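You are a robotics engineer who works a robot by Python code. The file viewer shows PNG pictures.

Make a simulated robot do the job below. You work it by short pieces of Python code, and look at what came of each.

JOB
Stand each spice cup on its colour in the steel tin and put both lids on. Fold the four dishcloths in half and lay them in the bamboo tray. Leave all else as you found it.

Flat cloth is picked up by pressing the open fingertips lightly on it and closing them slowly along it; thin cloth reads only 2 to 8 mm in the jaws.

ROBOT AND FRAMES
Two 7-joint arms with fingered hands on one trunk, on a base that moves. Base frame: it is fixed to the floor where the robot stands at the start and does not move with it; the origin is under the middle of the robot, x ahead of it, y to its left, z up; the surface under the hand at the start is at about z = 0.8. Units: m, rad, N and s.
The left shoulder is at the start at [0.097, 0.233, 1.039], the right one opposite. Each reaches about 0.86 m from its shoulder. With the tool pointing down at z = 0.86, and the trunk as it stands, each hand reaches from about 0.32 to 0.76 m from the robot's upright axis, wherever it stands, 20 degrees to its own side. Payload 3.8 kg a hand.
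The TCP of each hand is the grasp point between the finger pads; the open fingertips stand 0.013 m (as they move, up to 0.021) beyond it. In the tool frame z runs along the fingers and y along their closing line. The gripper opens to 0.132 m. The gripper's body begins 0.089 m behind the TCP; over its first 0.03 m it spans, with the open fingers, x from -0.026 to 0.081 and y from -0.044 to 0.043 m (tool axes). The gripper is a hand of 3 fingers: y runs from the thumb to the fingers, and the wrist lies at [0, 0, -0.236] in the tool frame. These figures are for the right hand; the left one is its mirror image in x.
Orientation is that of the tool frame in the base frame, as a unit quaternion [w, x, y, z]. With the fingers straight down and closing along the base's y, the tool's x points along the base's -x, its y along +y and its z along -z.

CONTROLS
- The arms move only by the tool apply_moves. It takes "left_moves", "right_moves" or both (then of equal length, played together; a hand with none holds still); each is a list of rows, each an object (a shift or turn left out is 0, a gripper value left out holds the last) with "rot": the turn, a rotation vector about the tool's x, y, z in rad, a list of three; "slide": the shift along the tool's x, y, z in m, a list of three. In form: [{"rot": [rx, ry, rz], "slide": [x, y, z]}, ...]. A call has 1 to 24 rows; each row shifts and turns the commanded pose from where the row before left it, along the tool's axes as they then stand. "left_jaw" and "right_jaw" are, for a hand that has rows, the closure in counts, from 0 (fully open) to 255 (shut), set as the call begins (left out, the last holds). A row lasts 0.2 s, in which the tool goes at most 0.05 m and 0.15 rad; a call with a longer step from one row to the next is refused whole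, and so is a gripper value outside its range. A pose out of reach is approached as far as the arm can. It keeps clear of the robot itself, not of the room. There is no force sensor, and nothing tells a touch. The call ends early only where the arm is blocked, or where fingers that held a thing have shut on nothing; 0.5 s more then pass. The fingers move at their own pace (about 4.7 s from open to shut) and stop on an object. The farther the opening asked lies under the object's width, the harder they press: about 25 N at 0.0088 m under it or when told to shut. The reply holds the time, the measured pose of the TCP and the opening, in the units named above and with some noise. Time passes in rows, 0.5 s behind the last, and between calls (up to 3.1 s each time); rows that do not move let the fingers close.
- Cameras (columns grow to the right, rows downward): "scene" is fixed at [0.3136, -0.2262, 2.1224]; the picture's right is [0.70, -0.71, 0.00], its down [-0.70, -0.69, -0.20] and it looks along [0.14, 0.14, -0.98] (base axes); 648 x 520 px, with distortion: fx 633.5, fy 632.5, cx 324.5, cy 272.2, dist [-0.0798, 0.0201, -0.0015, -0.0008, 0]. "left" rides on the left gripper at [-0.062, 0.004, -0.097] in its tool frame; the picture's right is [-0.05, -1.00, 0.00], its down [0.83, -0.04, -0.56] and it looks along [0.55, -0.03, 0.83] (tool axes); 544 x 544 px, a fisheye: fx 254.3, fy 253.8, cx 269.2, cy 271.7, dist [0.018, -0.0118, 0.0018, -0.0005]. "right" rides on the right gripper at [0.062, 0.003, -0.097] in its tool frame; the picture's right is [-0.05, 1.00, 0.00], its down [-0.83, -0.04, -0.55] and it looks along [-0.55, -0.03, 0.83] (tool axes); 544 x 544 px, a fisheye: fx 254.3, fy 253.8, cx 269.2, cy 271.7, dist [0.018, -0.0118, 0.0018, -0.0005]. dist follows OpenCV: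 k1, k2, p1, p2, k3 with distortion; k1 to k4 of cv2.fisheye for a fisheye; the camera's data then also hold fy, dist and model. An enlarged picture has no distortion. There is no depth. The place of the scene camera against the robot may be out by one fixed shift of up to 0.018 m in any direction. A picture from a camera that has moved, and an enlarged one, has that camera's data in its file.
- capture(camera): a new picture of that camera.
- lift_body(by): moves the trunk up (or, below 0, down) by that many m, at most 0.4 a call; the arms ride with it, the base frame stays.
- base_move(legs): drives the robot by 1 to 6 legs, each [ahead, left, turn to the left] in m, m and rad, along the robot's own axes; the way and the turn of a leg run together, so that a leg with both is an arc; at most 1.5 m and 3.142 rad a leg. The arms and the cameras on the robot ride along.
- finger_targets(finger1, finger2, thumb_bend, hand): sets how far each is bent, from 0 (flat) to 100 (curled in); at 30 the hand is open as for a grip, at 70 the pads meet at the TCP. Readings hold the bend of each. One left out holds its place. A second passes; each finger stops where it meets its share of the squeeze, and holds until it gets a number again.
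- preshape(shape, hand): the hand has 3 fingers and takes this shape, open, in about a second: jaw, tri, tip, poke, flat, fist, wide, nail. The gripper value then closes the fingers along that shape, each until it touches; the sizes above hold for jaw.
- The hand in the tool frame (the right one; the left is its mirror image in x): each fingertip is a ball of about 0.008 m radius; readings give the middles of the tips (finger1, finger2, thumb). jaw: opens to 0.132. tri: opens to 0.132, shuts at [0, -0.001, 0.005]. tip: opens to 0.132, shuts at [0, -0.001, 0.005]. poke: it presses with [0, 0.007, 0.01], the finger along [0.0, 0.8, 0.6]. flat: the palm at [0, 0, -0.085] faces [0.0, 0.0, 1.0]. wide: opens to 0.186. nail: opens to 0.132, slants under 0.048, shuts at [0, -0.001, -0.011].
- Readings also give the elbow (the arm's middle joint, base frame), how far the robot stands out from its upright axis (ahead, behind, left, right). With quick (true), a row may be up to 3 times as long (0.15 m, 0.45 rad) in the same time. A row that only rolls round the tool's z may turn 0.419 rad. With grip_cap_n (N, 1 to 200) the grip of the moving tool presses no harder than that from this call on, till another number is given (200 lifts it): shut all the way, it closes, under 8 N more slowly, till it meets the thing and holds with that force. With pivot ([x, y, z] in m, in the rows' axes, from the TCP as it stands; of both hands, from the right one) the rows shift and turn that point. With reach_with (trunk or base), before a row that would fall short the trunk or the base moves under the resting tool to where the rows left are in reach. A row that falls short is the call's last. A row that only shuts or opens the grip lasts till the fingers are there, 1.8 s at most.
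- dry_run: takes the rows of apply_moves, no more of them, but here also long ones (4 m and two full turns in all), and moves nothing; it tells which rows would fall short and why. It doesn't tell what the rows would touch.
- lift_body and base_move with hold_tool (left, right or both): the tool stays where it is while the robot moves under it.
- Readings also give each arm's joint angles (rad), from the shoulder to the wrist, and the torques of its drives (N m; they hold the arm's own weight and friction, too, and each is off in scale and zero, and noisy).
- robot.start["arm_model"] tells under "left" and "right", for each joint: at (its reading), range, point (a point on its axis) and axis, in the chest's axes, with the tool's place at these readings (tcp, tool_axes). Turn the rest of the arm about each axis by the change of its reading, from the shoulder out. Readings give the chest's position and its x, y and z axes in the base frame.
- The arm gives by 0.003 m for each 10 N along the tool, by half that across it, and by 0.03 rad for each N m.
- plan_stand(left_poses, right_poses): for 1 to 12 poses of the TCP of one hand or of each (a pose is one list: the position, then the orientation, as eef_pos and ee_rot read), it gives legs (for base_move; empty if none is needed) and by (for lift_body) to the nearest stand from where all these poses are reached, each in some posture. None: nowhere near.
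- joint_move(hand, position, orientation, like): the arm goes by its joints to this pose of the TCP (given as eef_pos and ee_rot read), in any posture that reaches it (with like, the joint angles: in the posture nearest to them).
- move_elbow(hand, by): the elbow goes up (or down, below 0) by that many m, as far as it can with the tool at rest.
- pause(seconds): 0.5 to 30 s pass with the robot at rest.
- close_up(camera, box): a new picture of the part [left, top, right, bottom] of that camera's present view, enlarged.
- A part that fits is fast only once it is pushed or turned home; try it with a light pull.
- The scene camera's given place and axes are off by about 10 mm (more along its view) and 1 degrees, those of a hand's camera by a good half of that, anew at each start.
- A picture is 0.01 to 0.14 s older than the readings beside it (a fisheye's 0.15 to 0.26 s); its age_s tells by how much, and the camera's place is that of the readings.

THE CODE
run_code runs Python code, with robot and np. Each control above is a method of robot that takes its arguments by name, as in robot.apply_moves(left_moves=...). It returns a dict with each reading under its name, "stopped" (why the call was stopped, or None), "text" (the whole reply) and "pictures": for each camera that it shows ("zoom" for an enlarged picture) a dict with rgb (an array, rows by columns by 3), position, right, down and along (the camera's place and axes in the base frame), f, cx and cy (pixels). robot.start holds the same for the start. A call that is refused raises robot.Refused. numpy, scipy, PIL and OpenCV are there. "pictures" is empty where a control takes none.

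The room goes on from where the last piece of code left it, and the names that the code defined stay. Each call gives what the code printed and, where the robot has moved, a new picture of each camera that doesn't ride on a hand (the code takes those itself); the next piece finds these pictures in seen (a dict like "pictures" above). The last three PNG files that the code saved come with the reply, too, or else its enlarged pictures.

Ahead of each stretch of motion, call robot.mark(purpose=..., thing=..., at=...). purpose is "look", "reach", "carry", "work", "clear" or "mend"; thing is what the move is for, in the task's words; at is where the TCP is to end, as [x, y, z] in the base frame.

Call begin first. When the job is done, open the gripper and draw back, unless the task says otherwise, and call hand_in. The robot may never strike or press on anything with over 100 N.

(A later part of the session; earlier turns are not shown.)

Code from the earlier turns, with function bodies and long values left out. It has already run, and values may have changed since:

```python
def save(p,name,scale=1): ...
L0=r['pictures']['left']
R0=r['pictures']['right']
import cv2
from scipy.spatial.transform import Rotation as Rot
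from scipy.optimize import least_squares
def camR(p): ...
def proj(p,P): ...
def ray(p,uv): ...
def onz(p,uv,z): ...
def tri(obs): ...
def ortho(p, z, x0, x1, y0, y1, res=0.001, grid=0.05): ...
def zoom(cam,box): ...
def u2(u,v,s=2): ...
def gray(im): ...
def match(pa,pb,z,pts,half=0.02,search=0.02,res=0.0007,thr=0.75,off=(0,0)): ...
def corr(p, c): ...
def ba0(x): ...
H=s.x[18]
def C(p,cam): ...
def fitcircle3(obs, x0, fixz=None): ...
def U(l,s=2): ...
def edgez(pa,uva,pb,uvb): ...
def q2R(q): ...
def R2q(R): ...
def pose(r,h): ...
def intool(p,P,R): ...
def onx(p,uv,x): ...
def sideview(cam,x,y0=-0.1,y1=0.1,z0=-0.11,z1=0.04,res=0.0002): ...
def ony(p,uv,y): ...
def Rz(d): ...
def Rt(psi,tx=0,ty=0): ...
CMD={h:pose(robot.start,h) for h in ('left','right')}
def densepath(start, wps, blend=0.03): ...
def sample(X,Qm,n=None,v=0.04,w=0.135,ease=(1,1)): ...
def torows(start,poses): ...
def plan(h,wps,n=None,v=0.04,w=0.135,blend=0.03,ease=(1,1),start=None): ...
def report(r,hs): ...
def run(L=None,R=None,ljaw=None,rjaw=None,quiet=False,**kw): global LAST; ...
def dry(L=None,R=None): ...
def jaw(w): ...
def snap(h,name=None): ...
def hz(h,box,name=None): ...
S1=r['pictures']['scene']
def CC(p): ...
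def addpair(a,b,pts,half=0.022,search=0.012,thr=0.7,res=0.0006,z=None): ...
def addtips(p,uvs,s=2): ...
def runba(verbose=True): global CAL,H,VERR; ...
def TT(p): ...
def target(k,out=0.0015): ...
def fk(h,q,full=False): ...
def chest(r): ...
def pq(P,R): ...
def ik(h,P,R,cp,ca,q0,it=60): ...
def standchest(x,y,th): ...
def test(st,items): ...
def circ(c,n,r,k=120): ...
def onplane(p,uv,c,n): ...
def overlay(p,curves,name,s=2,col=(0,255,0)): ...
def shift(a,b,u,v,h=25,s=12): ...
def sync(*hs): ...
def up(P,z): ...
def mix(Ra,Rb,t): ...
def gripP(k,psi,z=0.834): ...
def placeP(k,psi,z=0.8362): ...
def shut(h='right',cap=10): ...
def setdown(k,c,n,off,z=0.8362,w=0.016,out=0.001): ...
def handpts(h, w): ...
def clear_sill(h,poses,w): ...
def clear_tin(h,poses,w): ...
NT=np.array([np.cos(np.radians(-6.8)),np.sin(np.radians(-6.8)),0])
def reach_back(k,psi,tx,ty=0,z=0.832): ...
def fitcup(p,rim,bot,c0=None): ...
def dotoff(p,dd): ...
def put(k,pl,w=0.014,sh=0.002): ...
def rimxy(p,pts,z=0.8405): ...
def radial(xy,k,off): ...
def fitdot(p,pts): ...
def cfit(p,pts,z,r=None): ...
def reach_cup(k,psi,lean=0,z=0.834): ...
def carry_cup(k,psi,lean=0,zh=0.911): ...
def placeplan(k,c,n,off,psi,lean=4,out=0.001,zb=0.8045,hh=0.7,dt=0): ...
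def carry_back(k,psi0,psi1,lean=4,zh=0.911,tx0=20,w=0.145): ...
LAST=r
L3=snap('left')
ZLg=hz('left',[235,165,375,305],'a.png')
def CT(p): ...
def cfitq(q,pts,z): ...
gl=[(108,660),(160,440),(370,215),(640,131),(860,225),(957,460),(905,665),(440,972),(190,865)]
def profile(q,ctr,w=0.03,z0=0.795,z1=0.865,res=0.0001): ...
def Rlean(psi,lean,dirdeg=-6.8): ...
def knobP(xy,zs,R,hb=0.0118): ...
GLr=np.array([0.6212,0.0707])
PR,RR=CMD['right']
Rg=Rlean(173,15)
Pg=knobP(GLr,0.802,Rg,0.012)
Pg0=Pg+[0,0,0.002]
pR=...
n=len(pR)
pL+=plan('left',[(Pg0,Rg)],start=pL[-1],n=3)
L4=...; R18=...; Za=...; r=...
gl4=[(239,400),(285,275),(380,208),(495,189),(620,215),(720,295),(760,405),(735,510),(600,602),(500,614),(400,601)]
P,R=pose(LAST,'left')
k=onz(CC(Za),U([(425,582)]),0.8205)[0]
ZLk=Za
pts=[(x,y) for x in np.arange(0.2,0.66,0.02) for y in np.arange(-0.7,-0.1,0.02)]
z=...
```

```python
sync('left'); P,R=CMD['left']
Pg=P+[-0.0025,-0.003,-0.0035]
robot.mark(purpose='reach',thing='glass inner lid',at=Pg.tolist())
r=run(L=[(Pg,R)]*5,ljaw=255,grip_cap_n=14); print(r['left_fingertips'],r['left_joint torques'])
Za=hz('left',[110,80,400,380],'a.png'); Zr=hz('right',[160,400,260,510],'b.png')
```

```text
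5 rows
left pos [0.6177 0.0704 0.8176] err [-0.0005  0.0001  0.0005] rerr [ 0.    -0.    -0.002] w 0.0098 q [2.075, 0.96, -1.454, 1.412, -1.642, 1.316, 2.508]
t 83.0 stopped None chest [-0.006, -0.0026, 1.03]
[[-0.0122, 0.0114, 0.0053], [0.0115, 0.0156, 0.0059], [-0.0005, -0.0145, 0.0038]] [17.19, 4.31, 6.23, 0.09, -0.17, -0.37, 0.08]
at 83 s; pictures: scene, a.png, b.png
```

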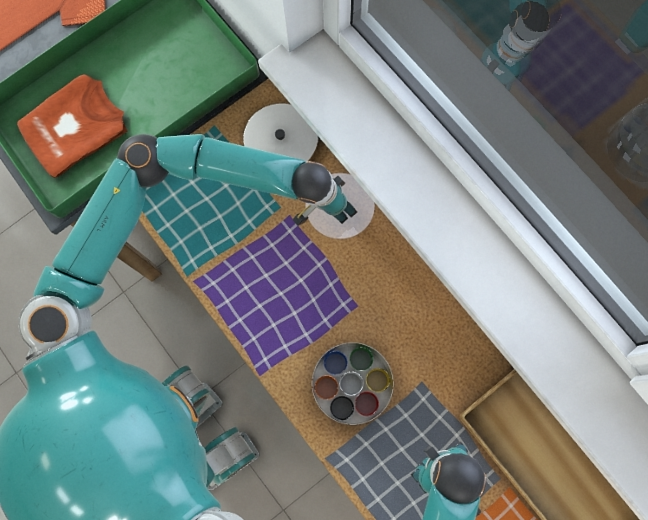

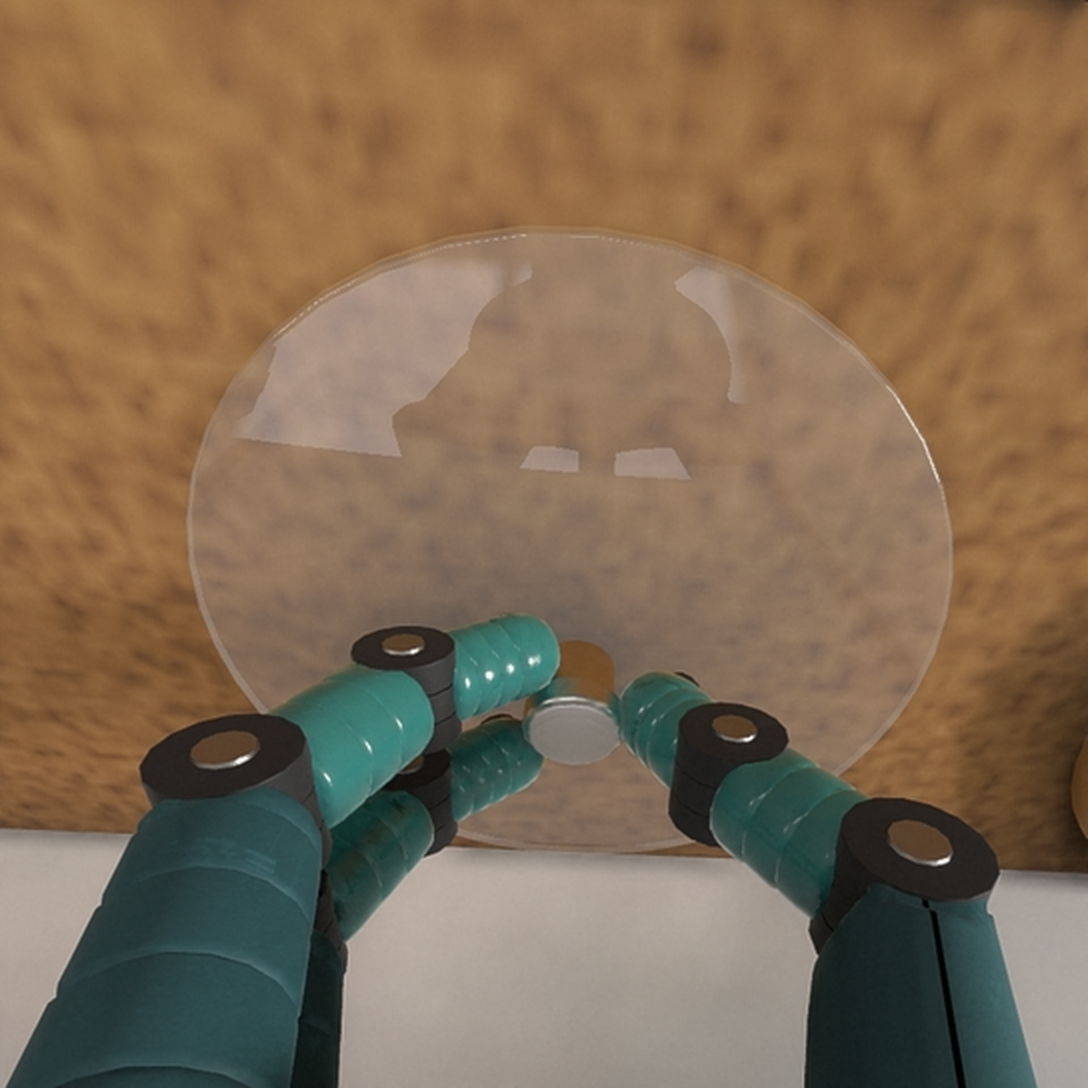

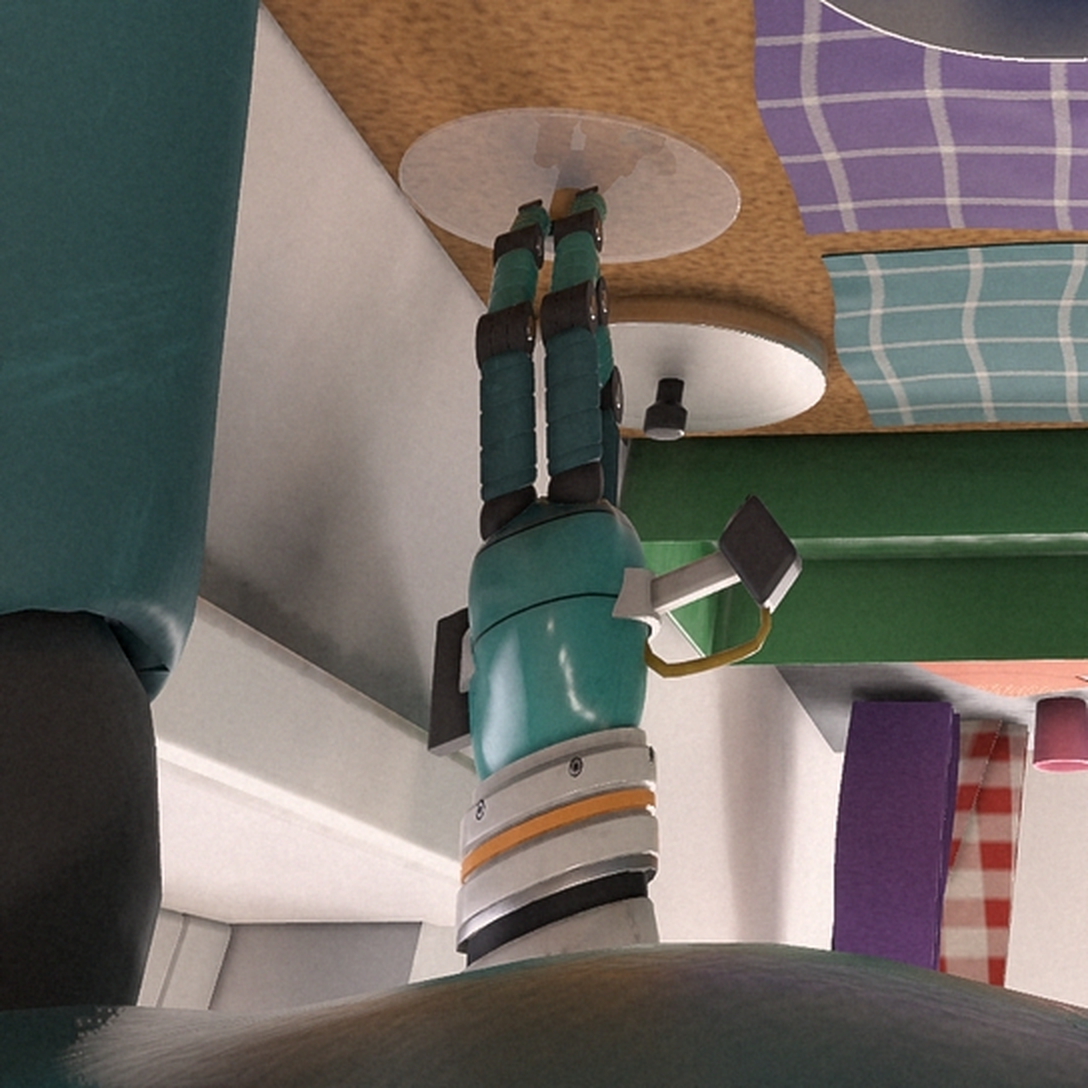

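```python
sync('left'); P,R=CMD['left']
robot.mark(purpose='carry',thing='glass inner lid',at=[0.363,-0.212,0.858])
pl=plan('left',[(P-R[:,2]*0.035,R),(P+[0,-0.015,0.075]-NT*0.06,R)],v=0.022,blend=0.02); print(clear_sill('left',pl,0.01))
r=run(L=pl); print(r['left_fingertips'])
Za=hz('left',[110,80,400,380],'a.png'); Zr=hz('right',[160,400,290,520],'b.png')
```

```text
[14 19 28 44 60 69 73]
7 rows
left pos [0.5588 0.0622 0.8929] err [ 0.0007 -0.0003  0.0003] rerr [-0.     0.     0.002] w 0.0099 q [2.208, 1.059, -1.421, 1.651, -1.564, 1.447, 2.662]
t 84.8 stopped None chest [-0.006, -0.0025, 1.0306]
[[-0.0118, 0.0104, 0.0049], [0.0116, 0.0141, 0.0053], [0.0003, -0.0126, 0.004]]
at 85 s; pictures: scene, a.png, b.png
```

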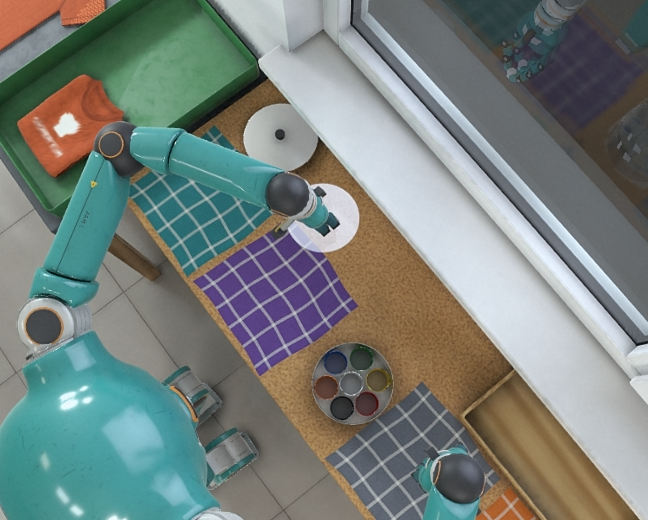

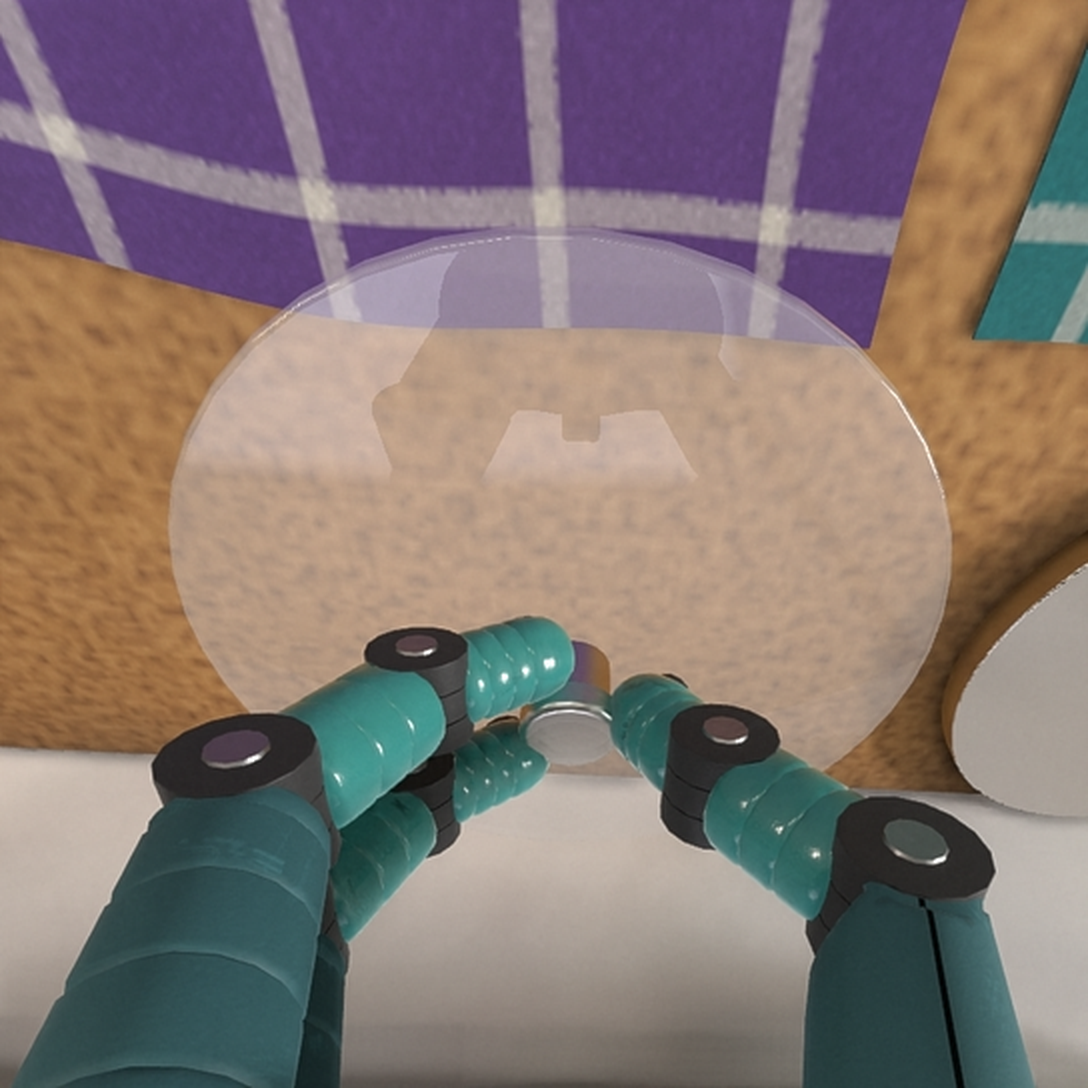

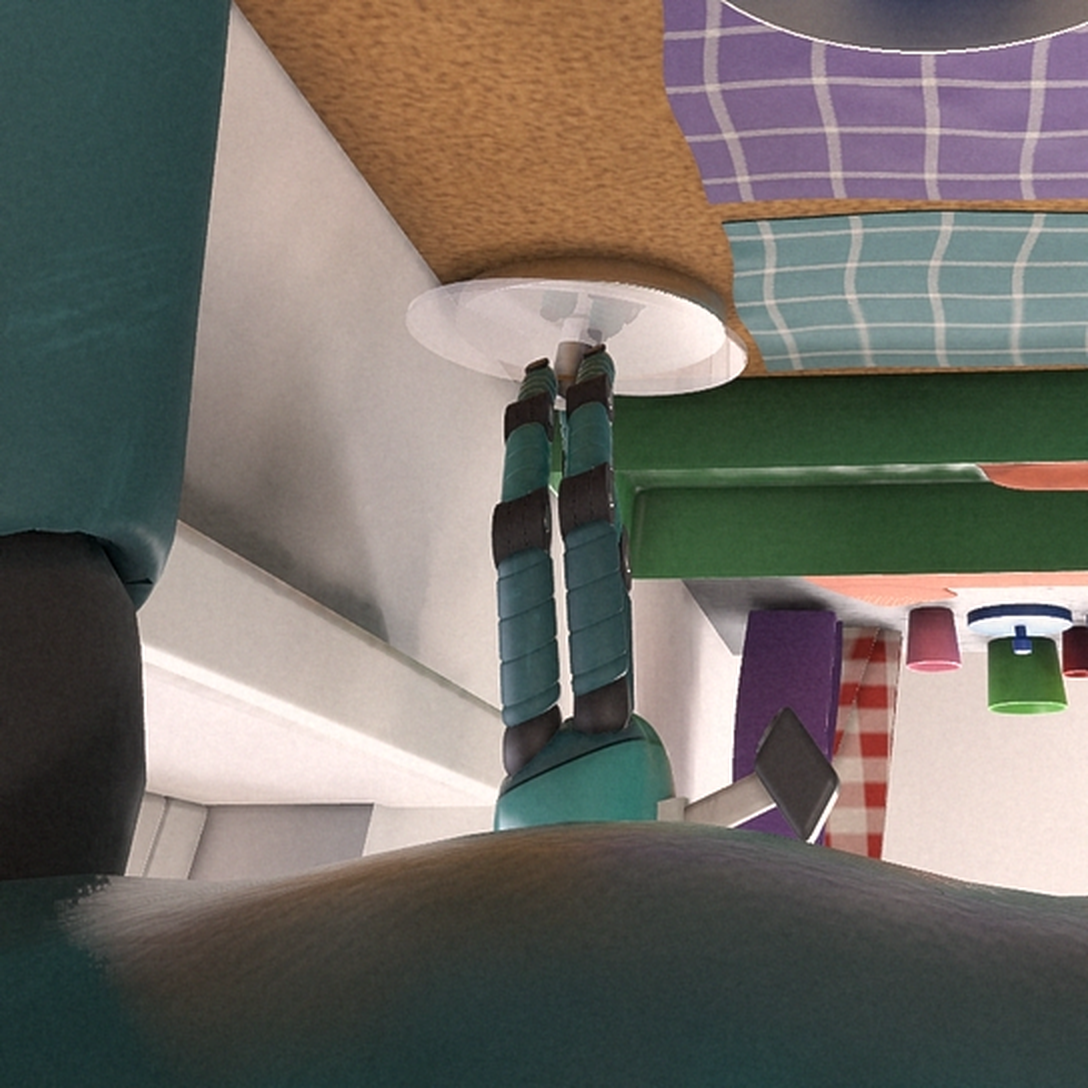

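```python
def fitdisc(p,pts,r,c0,extra=None,s=2,prior=0.0005):
    q=CC(p); uv=U(pts,s)
    def nn(x): n=np.array([x[3],x[4],1.]); return n/np.linalg.norm(n)
    def f(x):
        n=nn(x); res=[np.linalg.norm(onplane(q,uv,x[:3],n)-x[:3],axis=1)-r,x[3:]*prior]
        if extra is not None:
            d=ray(q,U([extra[0]],s))[0]; v=x[:3]+n*extra[1]-q['position']; res.append((v-d*(v@d))*2)
        return np.concatenate(res)
    o=least_squares(f,np.r_[c0,0,0]); x=o.x; P,R=p['tool']
    print('disc',np.round(x[:3],4),'tilt',np.round(np.degrees(x[3:]),2),'in tool',np.round(R.T@(x[:3]-P),4),'res',round(np.abs(o.fun).max(),5))
    return x[:3],nn(x)
P,R=pose(LAST,'left')
c,n=fitdisc(Za,[(169,530),(200,400),(290,300),(410,245),(540,227),(680,245),(820,315),(915,420),(952,560),(925,680),(865,765),(195,660),(240,720)],0.0745,P+[0,0,-0.017],extra=((568,738),0.020))
def level(R,n,frac=1.0):
    ax=np.cross(n,[0,0,1.]); return Rot.from_rotvec(ax*frac).as_matrix()@R
sync('left'); P,R=CMD['left']; ct=R.T@(c-P)
Rp=Rz(-40)@level(R,n); hov=np.array([0.365,-0.2115,0.885])-Rp@ct
pl=plan('left',[(up(P*0.75+hov*0.25,0.92),mix(R,Rp,0.25)),(up(hov,0.922),Rp),(hov,Rp)],v=0.038,blend=0.03)
r=dry(L=pl+[(hov-[0,0,0.045],Rp)])
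if 'every row' in r['text']:
    r=run(L=pl); L5=snap('left','b.png'); Za=hz('left',[110,80,400,380],'a.png'); Zr=hz('right',[205,300,375,470],'c.png')
```

```text
disc [0.5593 0.0594 0.8782] tilt [-3.9   1.19] in tool [-0.003   0.0027  0.0144] res 0.00115
every row is in reach
left fingertips at the last pose, as now bent (base frame): [[0.352, -0.208, 0.846], [0.365, -0.229, 0.851], [0.377, -0.201, 0.85]]
11 rows
left pos [ 0.3665 -0.2098  0.8989] err [-0.0005  0.0002 -0.0008] rerr [ 0.    -0.003 -0.006] w 0.0099 q [2.374, 0.394, -1.347, 1.524, -1.471, 1.464, 2.522]
t 87.5 stopped None chest [-0.0056, -0.0024, 1.0293]
at 87 s; pictures: scene, b.png, a.png, c.png
```

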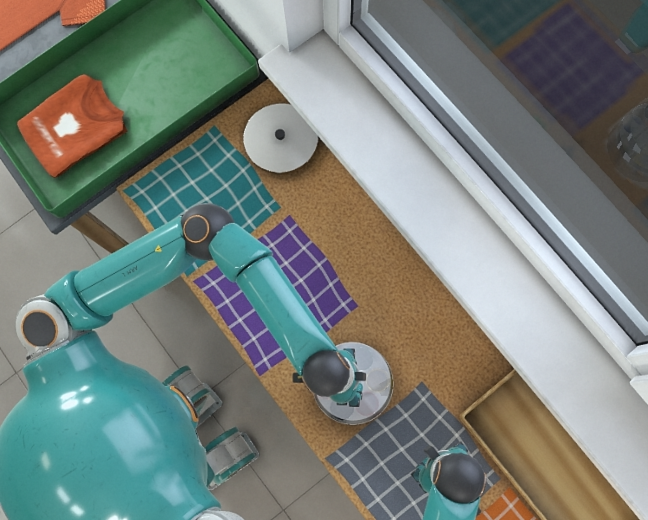

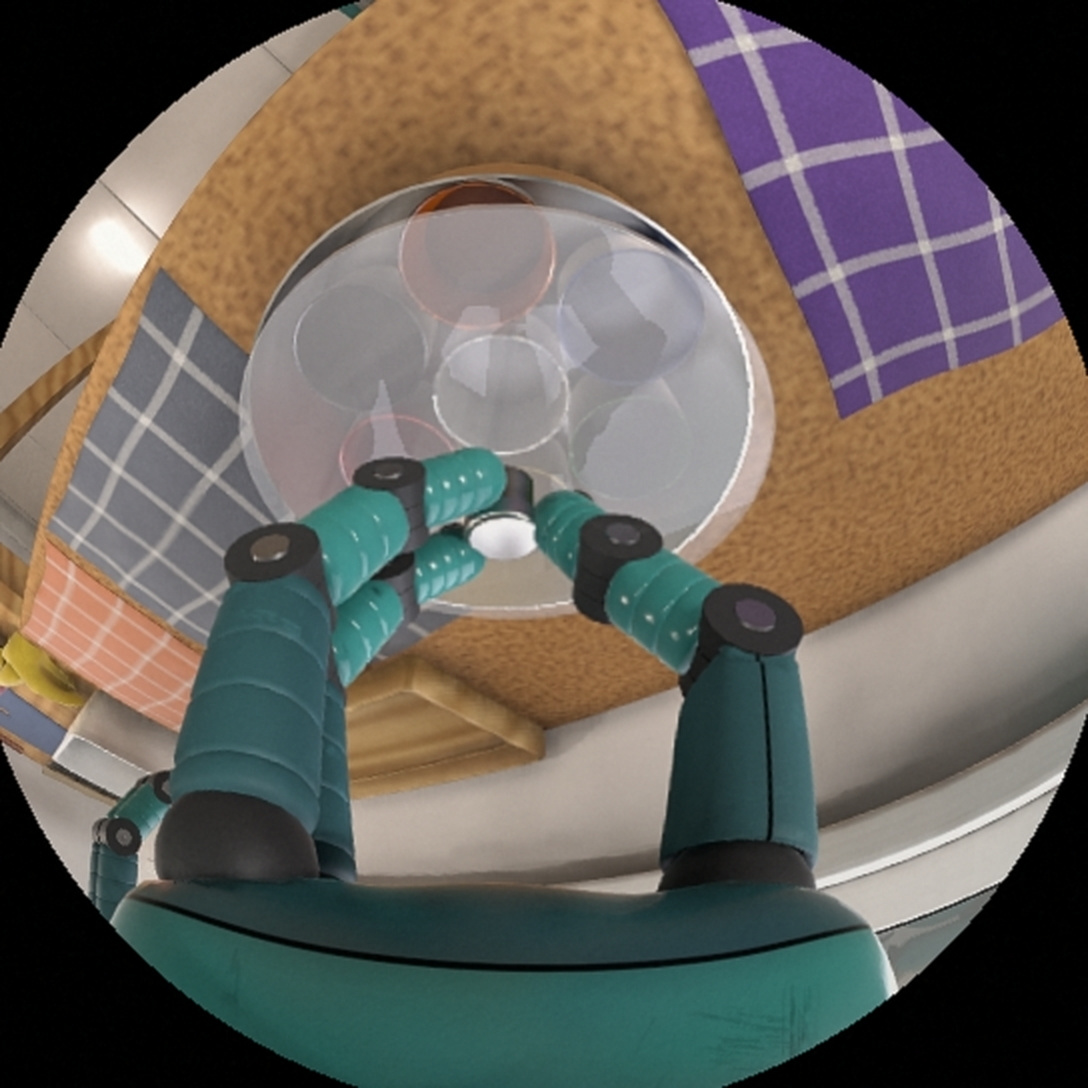

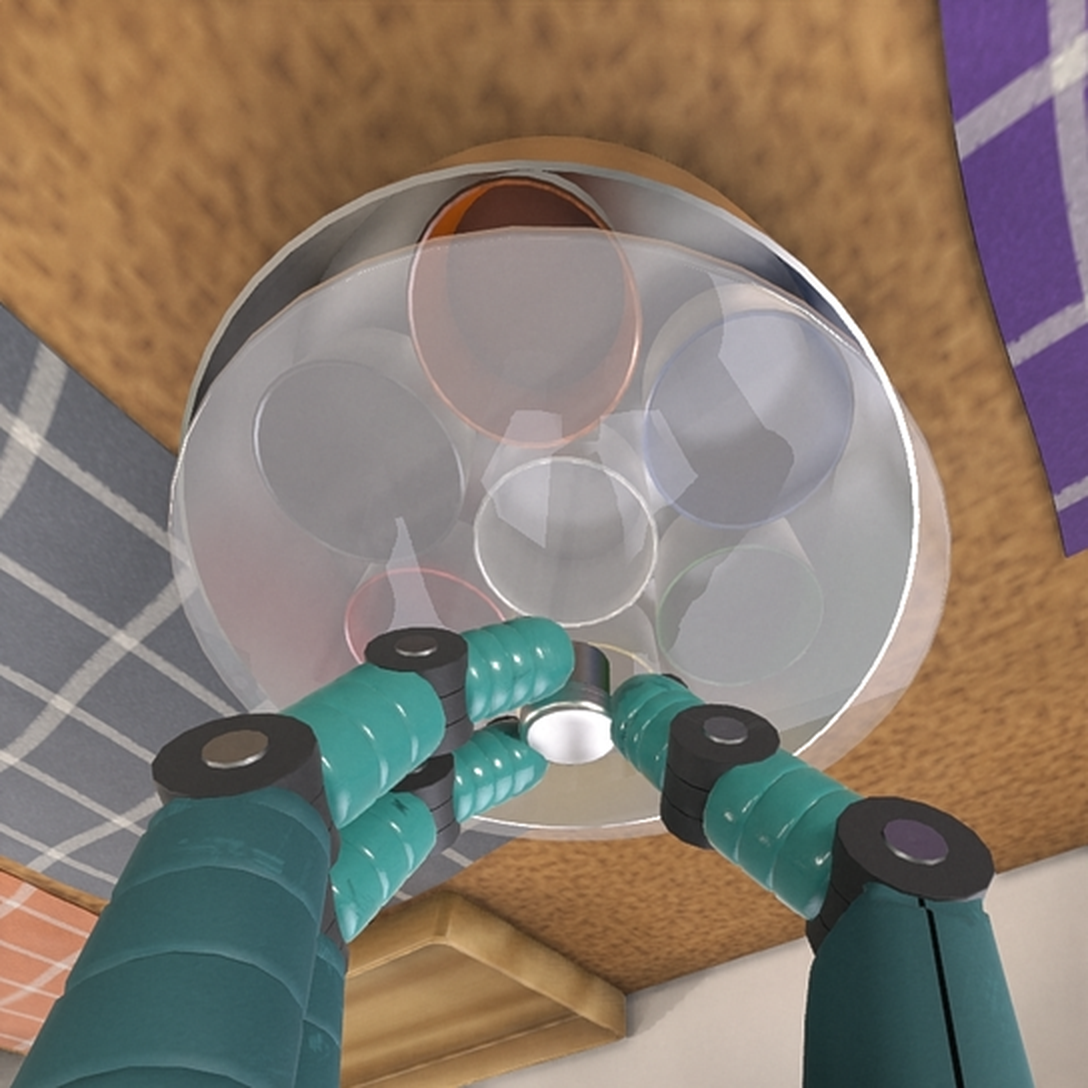

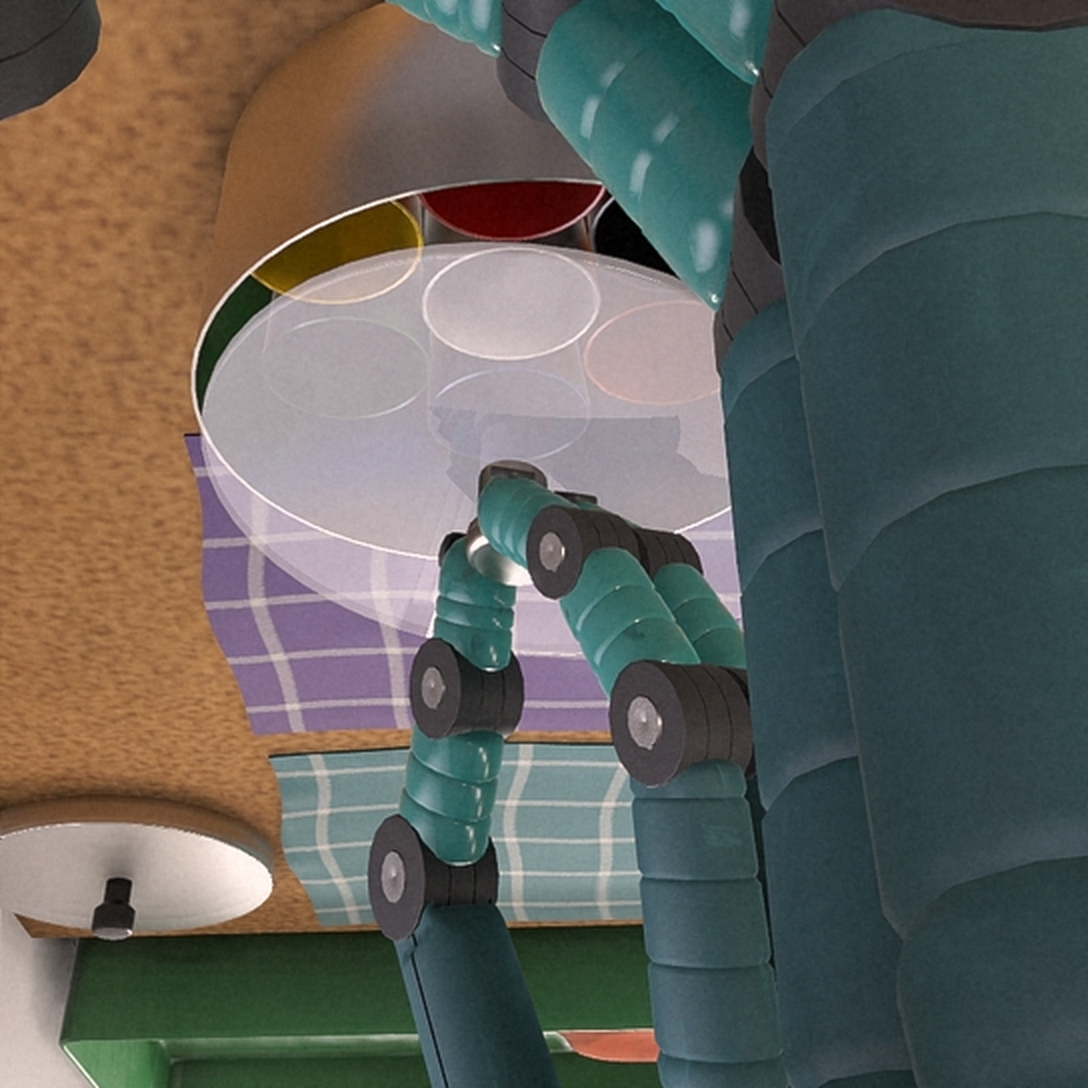

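```python
P,R=pose(LAST,'left')
lidL=[(167,530),(200,400),(290,302),(410,245),(540,226),(680,245),(820,315),(915,420),(950,560),(924,680),(862,768),(195,660),(238,720),(590,841)]
tinL=[(183,440),(215,340),(300,237),(410,180),(530,160),(660,182),(780,248),(880,365),(921,510),(895,650),(810,758),(570,830),(185,580),(240,700)]
c,n=fitdisc(Za,lidL,0.0745,P+[0,0,-0.015],extra=((568,738),0.020))
for z in (0.862,0.865,0.868): print(z,cfitq(CC(Za),tinL,z))
print('cups',[cfitq(CC(Za),[(473,535),(510,470),(565,456),(630,480),(659,545),(630,605),(575,627),(505,602)],z) for z in (0.834,0.837,0.84)])
tinR=[(191,375),(230,288),(330,217),(450,184),(560,179),(230,475),(320,535),(430,559),(700,520)]
lidR=[(201,425),(240,325),(330,270),(440,245),(560,245),(680,275),(230,530),(310,598),(420,640),(580,659)]
for z in (0.865,0.868,0.871): print('R',z,cfitq(CC(Zr),tinR,z))
fitdisc(Zr,lidR,0.0745,P+[0,0,-0.015],prior=0.01)
for z in (0.882,0.885,0.888): print('R lid',z,cfitq(CC(Zr),lidR,z))
```

```text
disc [ 0.3637 -0.2109  0.884 ] tilt [ 5.05 -5.75] in tool [-0.0039  0.003   0.0143] res 0.00466
0.862 (array([ 0.364 , -0.2167]), np.float64(0.0818))
0.865 (array([ 0.3627, -0.2151]), np.float64(0.0799))
0.868 (array([ 0.3614, -0.2135]), np.float64(0.078))
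cups [(array([ 0.3617, -0.2126]), np.float64(0.0241)), (array([ 0.3606, -0.2113]), np.float64(0.0236)), (array([ 0.3596, -0.2101]), np.float64(0.0232))]
R 0.865 (array([ 0.365 , -0.1978]), np.float64(0.0845))
R 0.868 (array([ 0.3646, -0.2028]), np.float64(0.083))
R 0.871 (array([ 0.3642, -0.2078]), np.float64(0.0815))
disc [ 0.3649 -0.2149  0.8936] tilt [ 4.49 -6.52] in tool [-0.2039  0.0204  0.0465] res 0.00134
R lid 0.882 (array([ 0.3554, -0.1886]), np.float64(0.0938))
R lid 0.885 (array([ 0.3552, -0.1943]), np.float64(0.092))
R lid 0.888 (array([ 0.3549, -0.2001]), np.float64(0.0901))
at 87 s; pictures: none, as the robot has not moved
```

```python
ZgL,ZgR=Za,Zr
def fitdisc2(p,pts,c0,r=None,extra=None):
    q=CC(p); uv=U(pts)
    def nn(x): n=np.array([x[3],x[4],1.]); return n/np.linalg.norm(n)
    def f(x):
        n=nn(x); rr=x[5] if r is None else r; cv=proj(q,circ(x[:3],n,rr,720)); res=[]
        from scipy.spatial import cKDTree
        _,i=cKDTree(cv).query(uv); i=np.clip(i,1,718); t=cv[i+1]-cv[i-1]; t/=np.linalg.norm(t,axis=1)[:,None]; d=uv-cv[i]
        res=[t[:,0]*d[:,1]-t[:,1]*d[:,0],[(x[5]-0.075)*100]]
        for e,hh in extra or []: res.append(proj(q,x[:3]+n*hh)[0]-U([e])[0])
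        return np.concatenate(res)
    o=least_squares(f,np.r_[c0,0.03,-0.03,0.075],diff_step=None,x_scale=[0.001]*3+[0.01]*2+[0.001]); x=o.x; P,R=p['tool']
    print('disc',np.round(x[:3],4),'tilt',np.round(np.degrees(x[3:5]),2),'r',round(x[5],4),'in tool',np.round(R.T@(x[:3]-P),4),'res px',np.round(o.fun,1))
    return x[:3],nn(x)
c,n=fitdisc2(ZgL,lidL,P+[0,0,-0.015],r=0.0745)
print(proj(CC(ZgL),[c+n*0.020,c+n*0.0015])*2)
c2,n2=fitdisc2(ZgR,lidR,P+[0,0,-0.01],r=0.0745)
t1,m1=fitdisc2(ZgL,tinL,[0.363,-0.215,0.865],r=0.080); t2,m2=fitdisc2(ZgR,tinR,[0.363,-0.212,0.87],r=0.080)
overlay(ZgL,[circ(c,n,0.0745,300),circ(c+n*0.02,n,0.01,40),circ(t1,m1,0.08,200)],'a.png')
overlay(ZgR,[circ(c2,n2,0.0745,300),circ(t2,m2,0.08,200)],'b.png')
```

```text
disc [ 0.3643 -0.2114  0.884 ] tilt [ 4.26 -4.13] r 0.075 in tool [-0.0031  0.0029  0.0145] res px [-2.1 -1.2 -0.3  0.3  1.   1.2  0.  -1.  -2.8  0.8  5.4  2.3  2.7 -6.2  0. ]
[[567.7862305  747.21683488]
 [570.55120426 677.50912411]]
disc [ 0.3656 -0.2121  0.8919] tilt [ 4.45 -7.09] r 0.075 in tool [-0.2067  0.02    0.0482] res px [-2.2  1.7  0.3 -0.9 -0.3  0.4  1.3  0.7 -1.1  0.2  0. ]
disc [ 0.3637 -0.2145  0.8647] tilt [0.57 1.75] r 0.075 in tool [-0.0051  0.0057  0.0338] res px [-3.2 -1.6  0.8  1.   1.6  0.5 -1.3 -1.7 -0.5  2.1  2.2 -5.2  0.6  4.7  0. ]
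disc [ 0.3659 -0.2039  0.8681] tilt [-0.44 -1.74] r 0.075 in tool [-0.215   0.0207  0.072 ] res px [-0.4 -0.1  0.5 -0.1 -0.1  0.1  0.8 -0.9  0.2  0. ]
at 87 s; pictures: a.png, b.png
```

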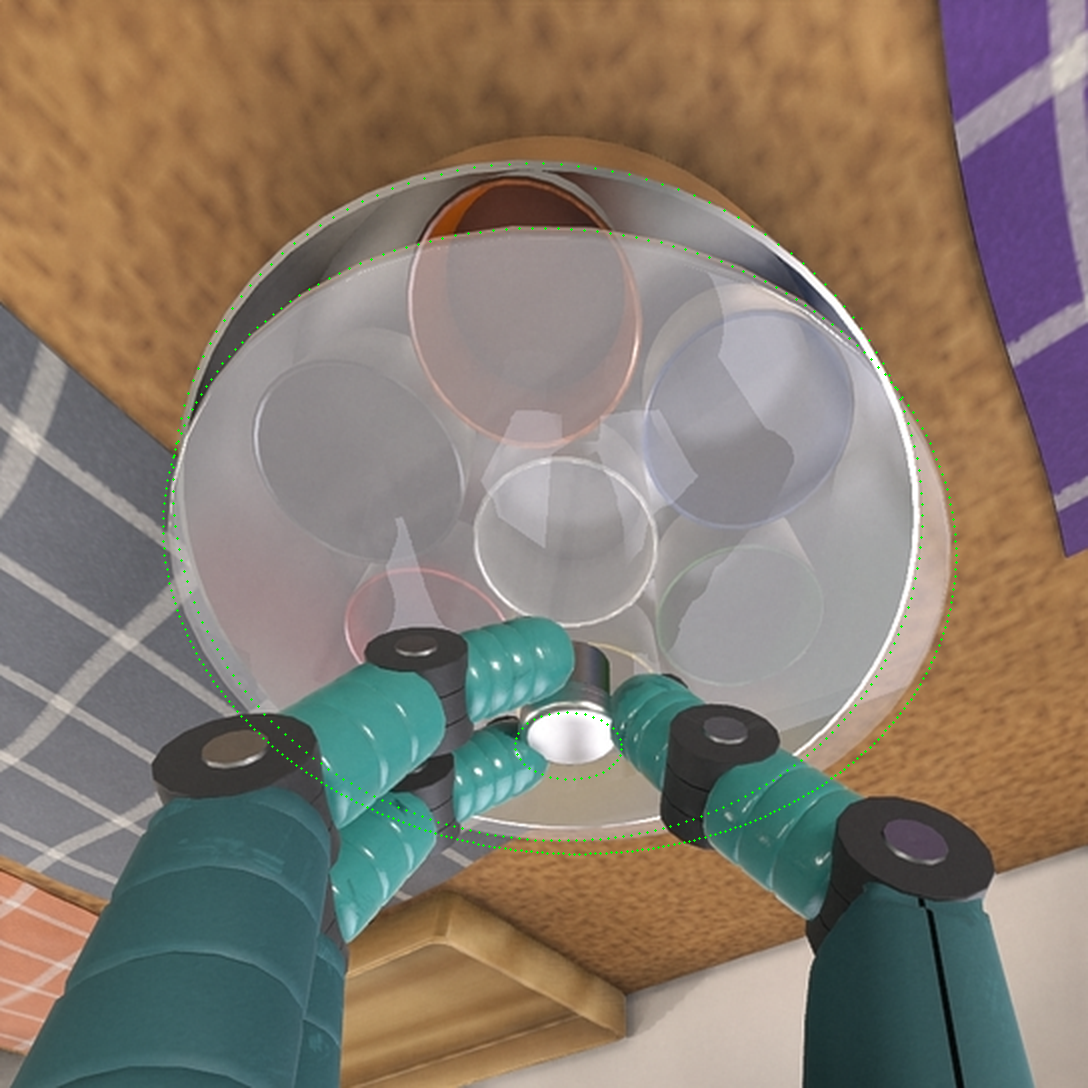

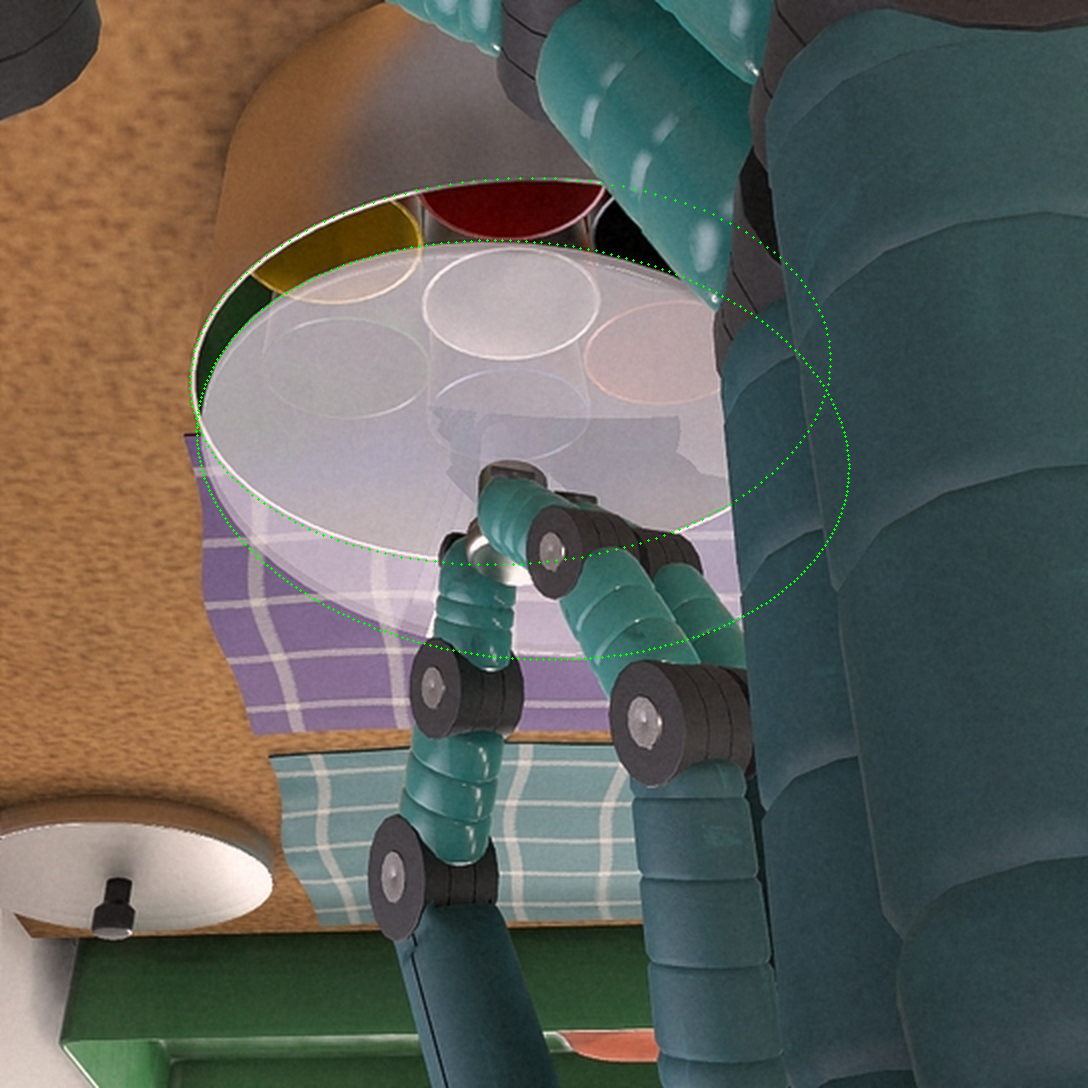

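```python
from scipy.ndimage import map_coordinates, gaussian_filter
def handmask(p,extra=2):
    # mask of the own fingers in a hand picture
    rgb=p['rgb'].astype(float); R_,G,B=rgb[...,0],rgb[...,1],rgb[...,2]
    m=((G>R_*1.35)&(B>R_*1.3))|(rgb.max(2)<70)
    return cv2.dilate(cv2.morphologyEx(m.astype(np.uint8),cv2.MORPH_OPEN,np.ones((5,5),np.uint8)),np.ones((2*extra+3,)*2,np.uint8))>0
def edgefit(p,c,n,r,win=(6,4,2.5),mode='grad',freer=False,level=False,mask=None,name=None,q=None,k=240):
    q=q or CC(p); img=gaussian_filter(p['rgb'].astype(float),(0.7,0.7,0)); Hh,W=img.shape[:2]
    x=np.r_[c,n[0]/n[2],n[1]/n[2],r]
    def nn(x): v=np.array([0 if level else x[3],0 if level else x[4],1.]); return v/np.linalg.norm(v)
    def pts3(x):
        v=nn(x); a=np.cross([0,1.,0],v); a/=np.linalg.norm(a); b=np.cross(v,a); t=np.arange(k)*2*np.pi/k
        return x[:3]+(x[5] if freer else r)*(np.cos(t)[:,None]*a+np.sin(t)[:,None]*b)
    for w in win:
        uv=proj(q,pts3(x)); t=np.roll(uv,-1,0)-np.roll(uv,1,0); t/=np.linalg.norm(t,axis=1)[:,None]; nr=np.c_[t[:,1],-t[:,0]]
        s=np.arange(-w,w+0.01,0.25); XY=uv[:,None,:]+s[None,:,None]*nr[:,None,:]
        V=np.stack([map_coordinates(img[...,ch],[XY[...,1],XY[...,0]],order=1,mode='nearest') for ch in range(3)],-1)
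        G=np.linalg.norm(np.gradient(V,axis=1),axis=2) if mode=='grad' else V.sum(2)-V.sum(2).mean(1,keepdims=True)
        j=G.argmax(1); ok=(j>0)&(j<len(s)-1)&(uv[:,0]>w)&(uv[:,1]>w)&(uv[:,0]<W-w)&(uv[:,1]<Hh-w)&(G.max(1)>0.5)
        if mask is not None: ok&=~mask[np.clip(uv[:,1].astype(int),0,Hh-1),np.clip(uv[:,0].astype(int),0,W-1)]
        E=XY[np.arange(k),j]
        o=least_squares(lambda y:np.r_[((proj(q,pts3(y))-E)*nr).sum(1)[ok],(y-x)*[30,30,30,1,1,30]],x,loss='cauchy',f_scale=0.6,x_scale=[0.001]*3+[0.01]*2+[0.001]); x=o.x
    print('c',np.round(x[:3],4),'tilt',np.round(np.degrees(nn(x)[:2]),2),'r',round(x[5],4),'n',ok.sum(),'med res',round(np.median(np.abs(o.fun[:-6])),2))
    return x[:3],nn(x),(x[5] if freer else r)
mL=handmask(ZgL)
c,n,_=edgefit(ZgL,np.array([0.3643,-0.2118,0.884]),np.array([0.08,-0.1,1]),0.0745,mask=mL,win=(5,3,2))
t1,m1,_=edgefit(ZgL,np.array([0.3630,-0.2150,0.8647]),np.array([0,0,1.]),0.0793,mask=mL,mode='ridge',win=(5,3,2))
mR=handmask(ZgR)
c2,n2,_=edgefit(ZgR,c2,n2,0.0745,mask=mR,win=(3,2)); t2,m2,_=edgefit(ZgR,t2,m2,0.0793,mask=mR,mode='ridge',win=(3,2))
overlay(ZgL,[circ(c,n,0.0745,300),circ(c+n*0.02,n,0.01,40),circ(t1,m1,0.0793,200)],'a.png')
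```

```text
c [ 0.3643 -0.2113  0.8812] tilt [ 5.28 -4.65] r 0.0745 n 175 med res 0.46
c [ 0.3628 -0.2148  0.8623] tilt [ 0.42 -0.37] r 0.0793 n 174 med res 0.24
c [ 0.3663 -0.2098  0.8901] tilt [ 5.41 -6.88] r 0.0745 n 94 med res 0.17
c [ 0.3637 -0.2098  0.8717] tilt [-0.05 -0.96] r 0.0793 n 89 med res 0.16
at 87 s; pictures: a.png
```

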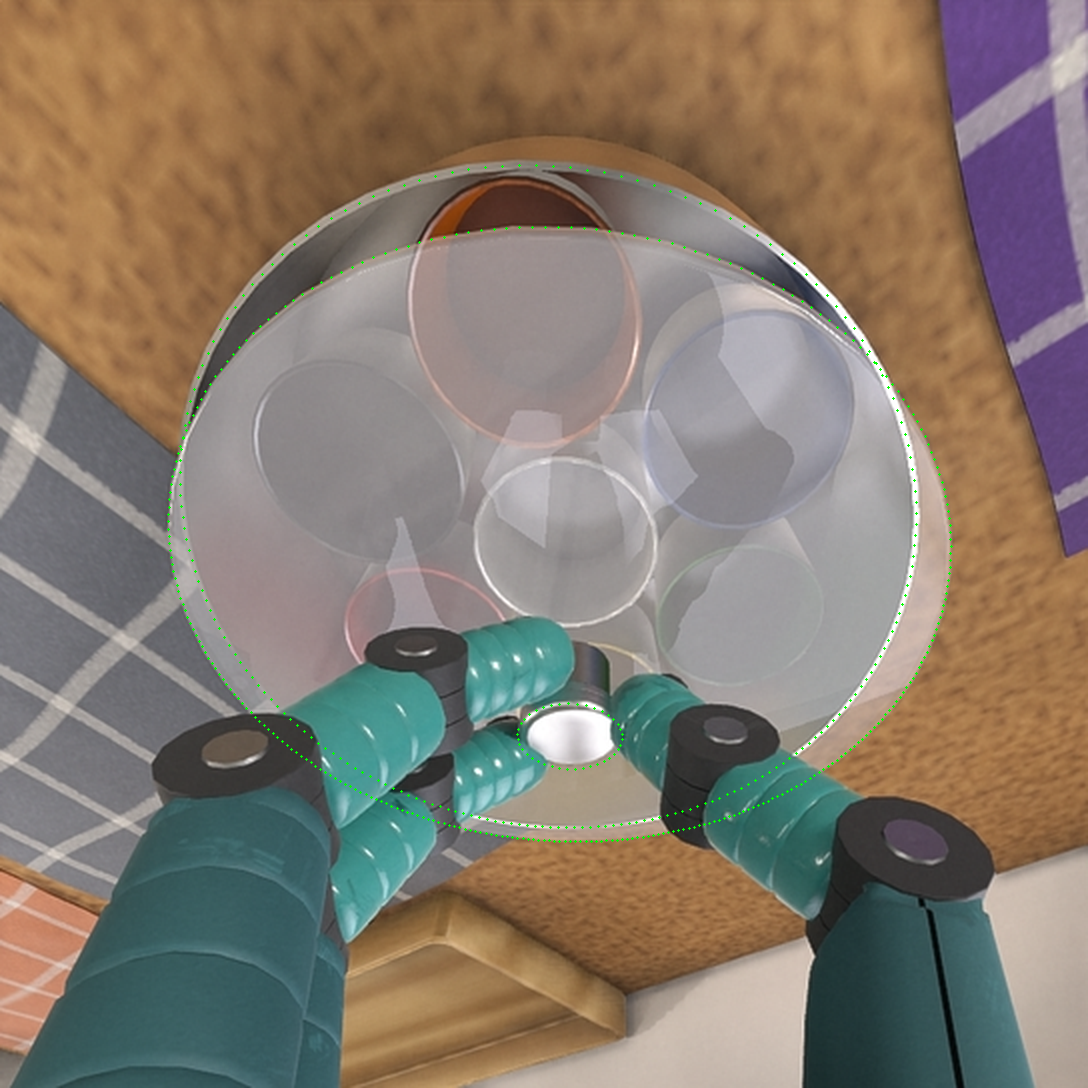

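```python
sync('left'); P,R=CMD['left']; ct=R.T@(c-P)
nl=np.array([np.radians(5.1),np.radians(-4.9),1]); nl/=np.linalg.norm(nl)
Rp=level(R,nl); Pp=c+[-0.002,-0.0022,-0.0442]-Rp@ct; print(Pp)
robot.mark(purpose='carry',thing='glass inner lid',at=Pp.tolist())
pl=plan('left',[(up(Pp,0.892),Rp),(Pp,Rp)],v=0.011,w=0.07,blend=0.003); print(np.round([p[0] for p in pl],4))
r=run(L=pl); print(r['left_joint torques'],r['left_fingertips'])
Za=hz('left',[110,80,400,380],'a.png'); Zr=hz('right',[205,300,375,470],'b.png')
```

```text
[ 0.36293678 -0.21049808  0.85463938]
[[ 0.3656 -0.21    0.8972]
 [ 0.364  -0.2103  0.8941]
 [ 0.3629 -0.2105  0.8867]
 [ 0.3629 -0.2105  0.8764]
 [ 0.3629 -0.2105  0.866 ]
 [ 0.3629 -0.2105  0.8583]
 [ 0.3629 -0.2105  0.8546]]
7 rows
left pos [ 0.3625 -0.2102  0.8552] err [-0.0004  0.0003  0.0006] rerr [ 0.002 -0.001  0.002] w 0.0102 q [2.313, 0.421, -1.414, 1.695, -1.662, 1.339, 2.676]
t 89.2 stopped None chest [-0.0057, -0.0024, 1.0293]
[14.54, 3.83, 6.08, 0.2, -0.21, -0.46, 0.12] [[-0.0118, 0.0104, 0.0049], [0.0114, 0.0137, 0.005], [0.0003, -0.0126, 0.004]]
at 89 s; pictures: scene, a.png, b.png
```

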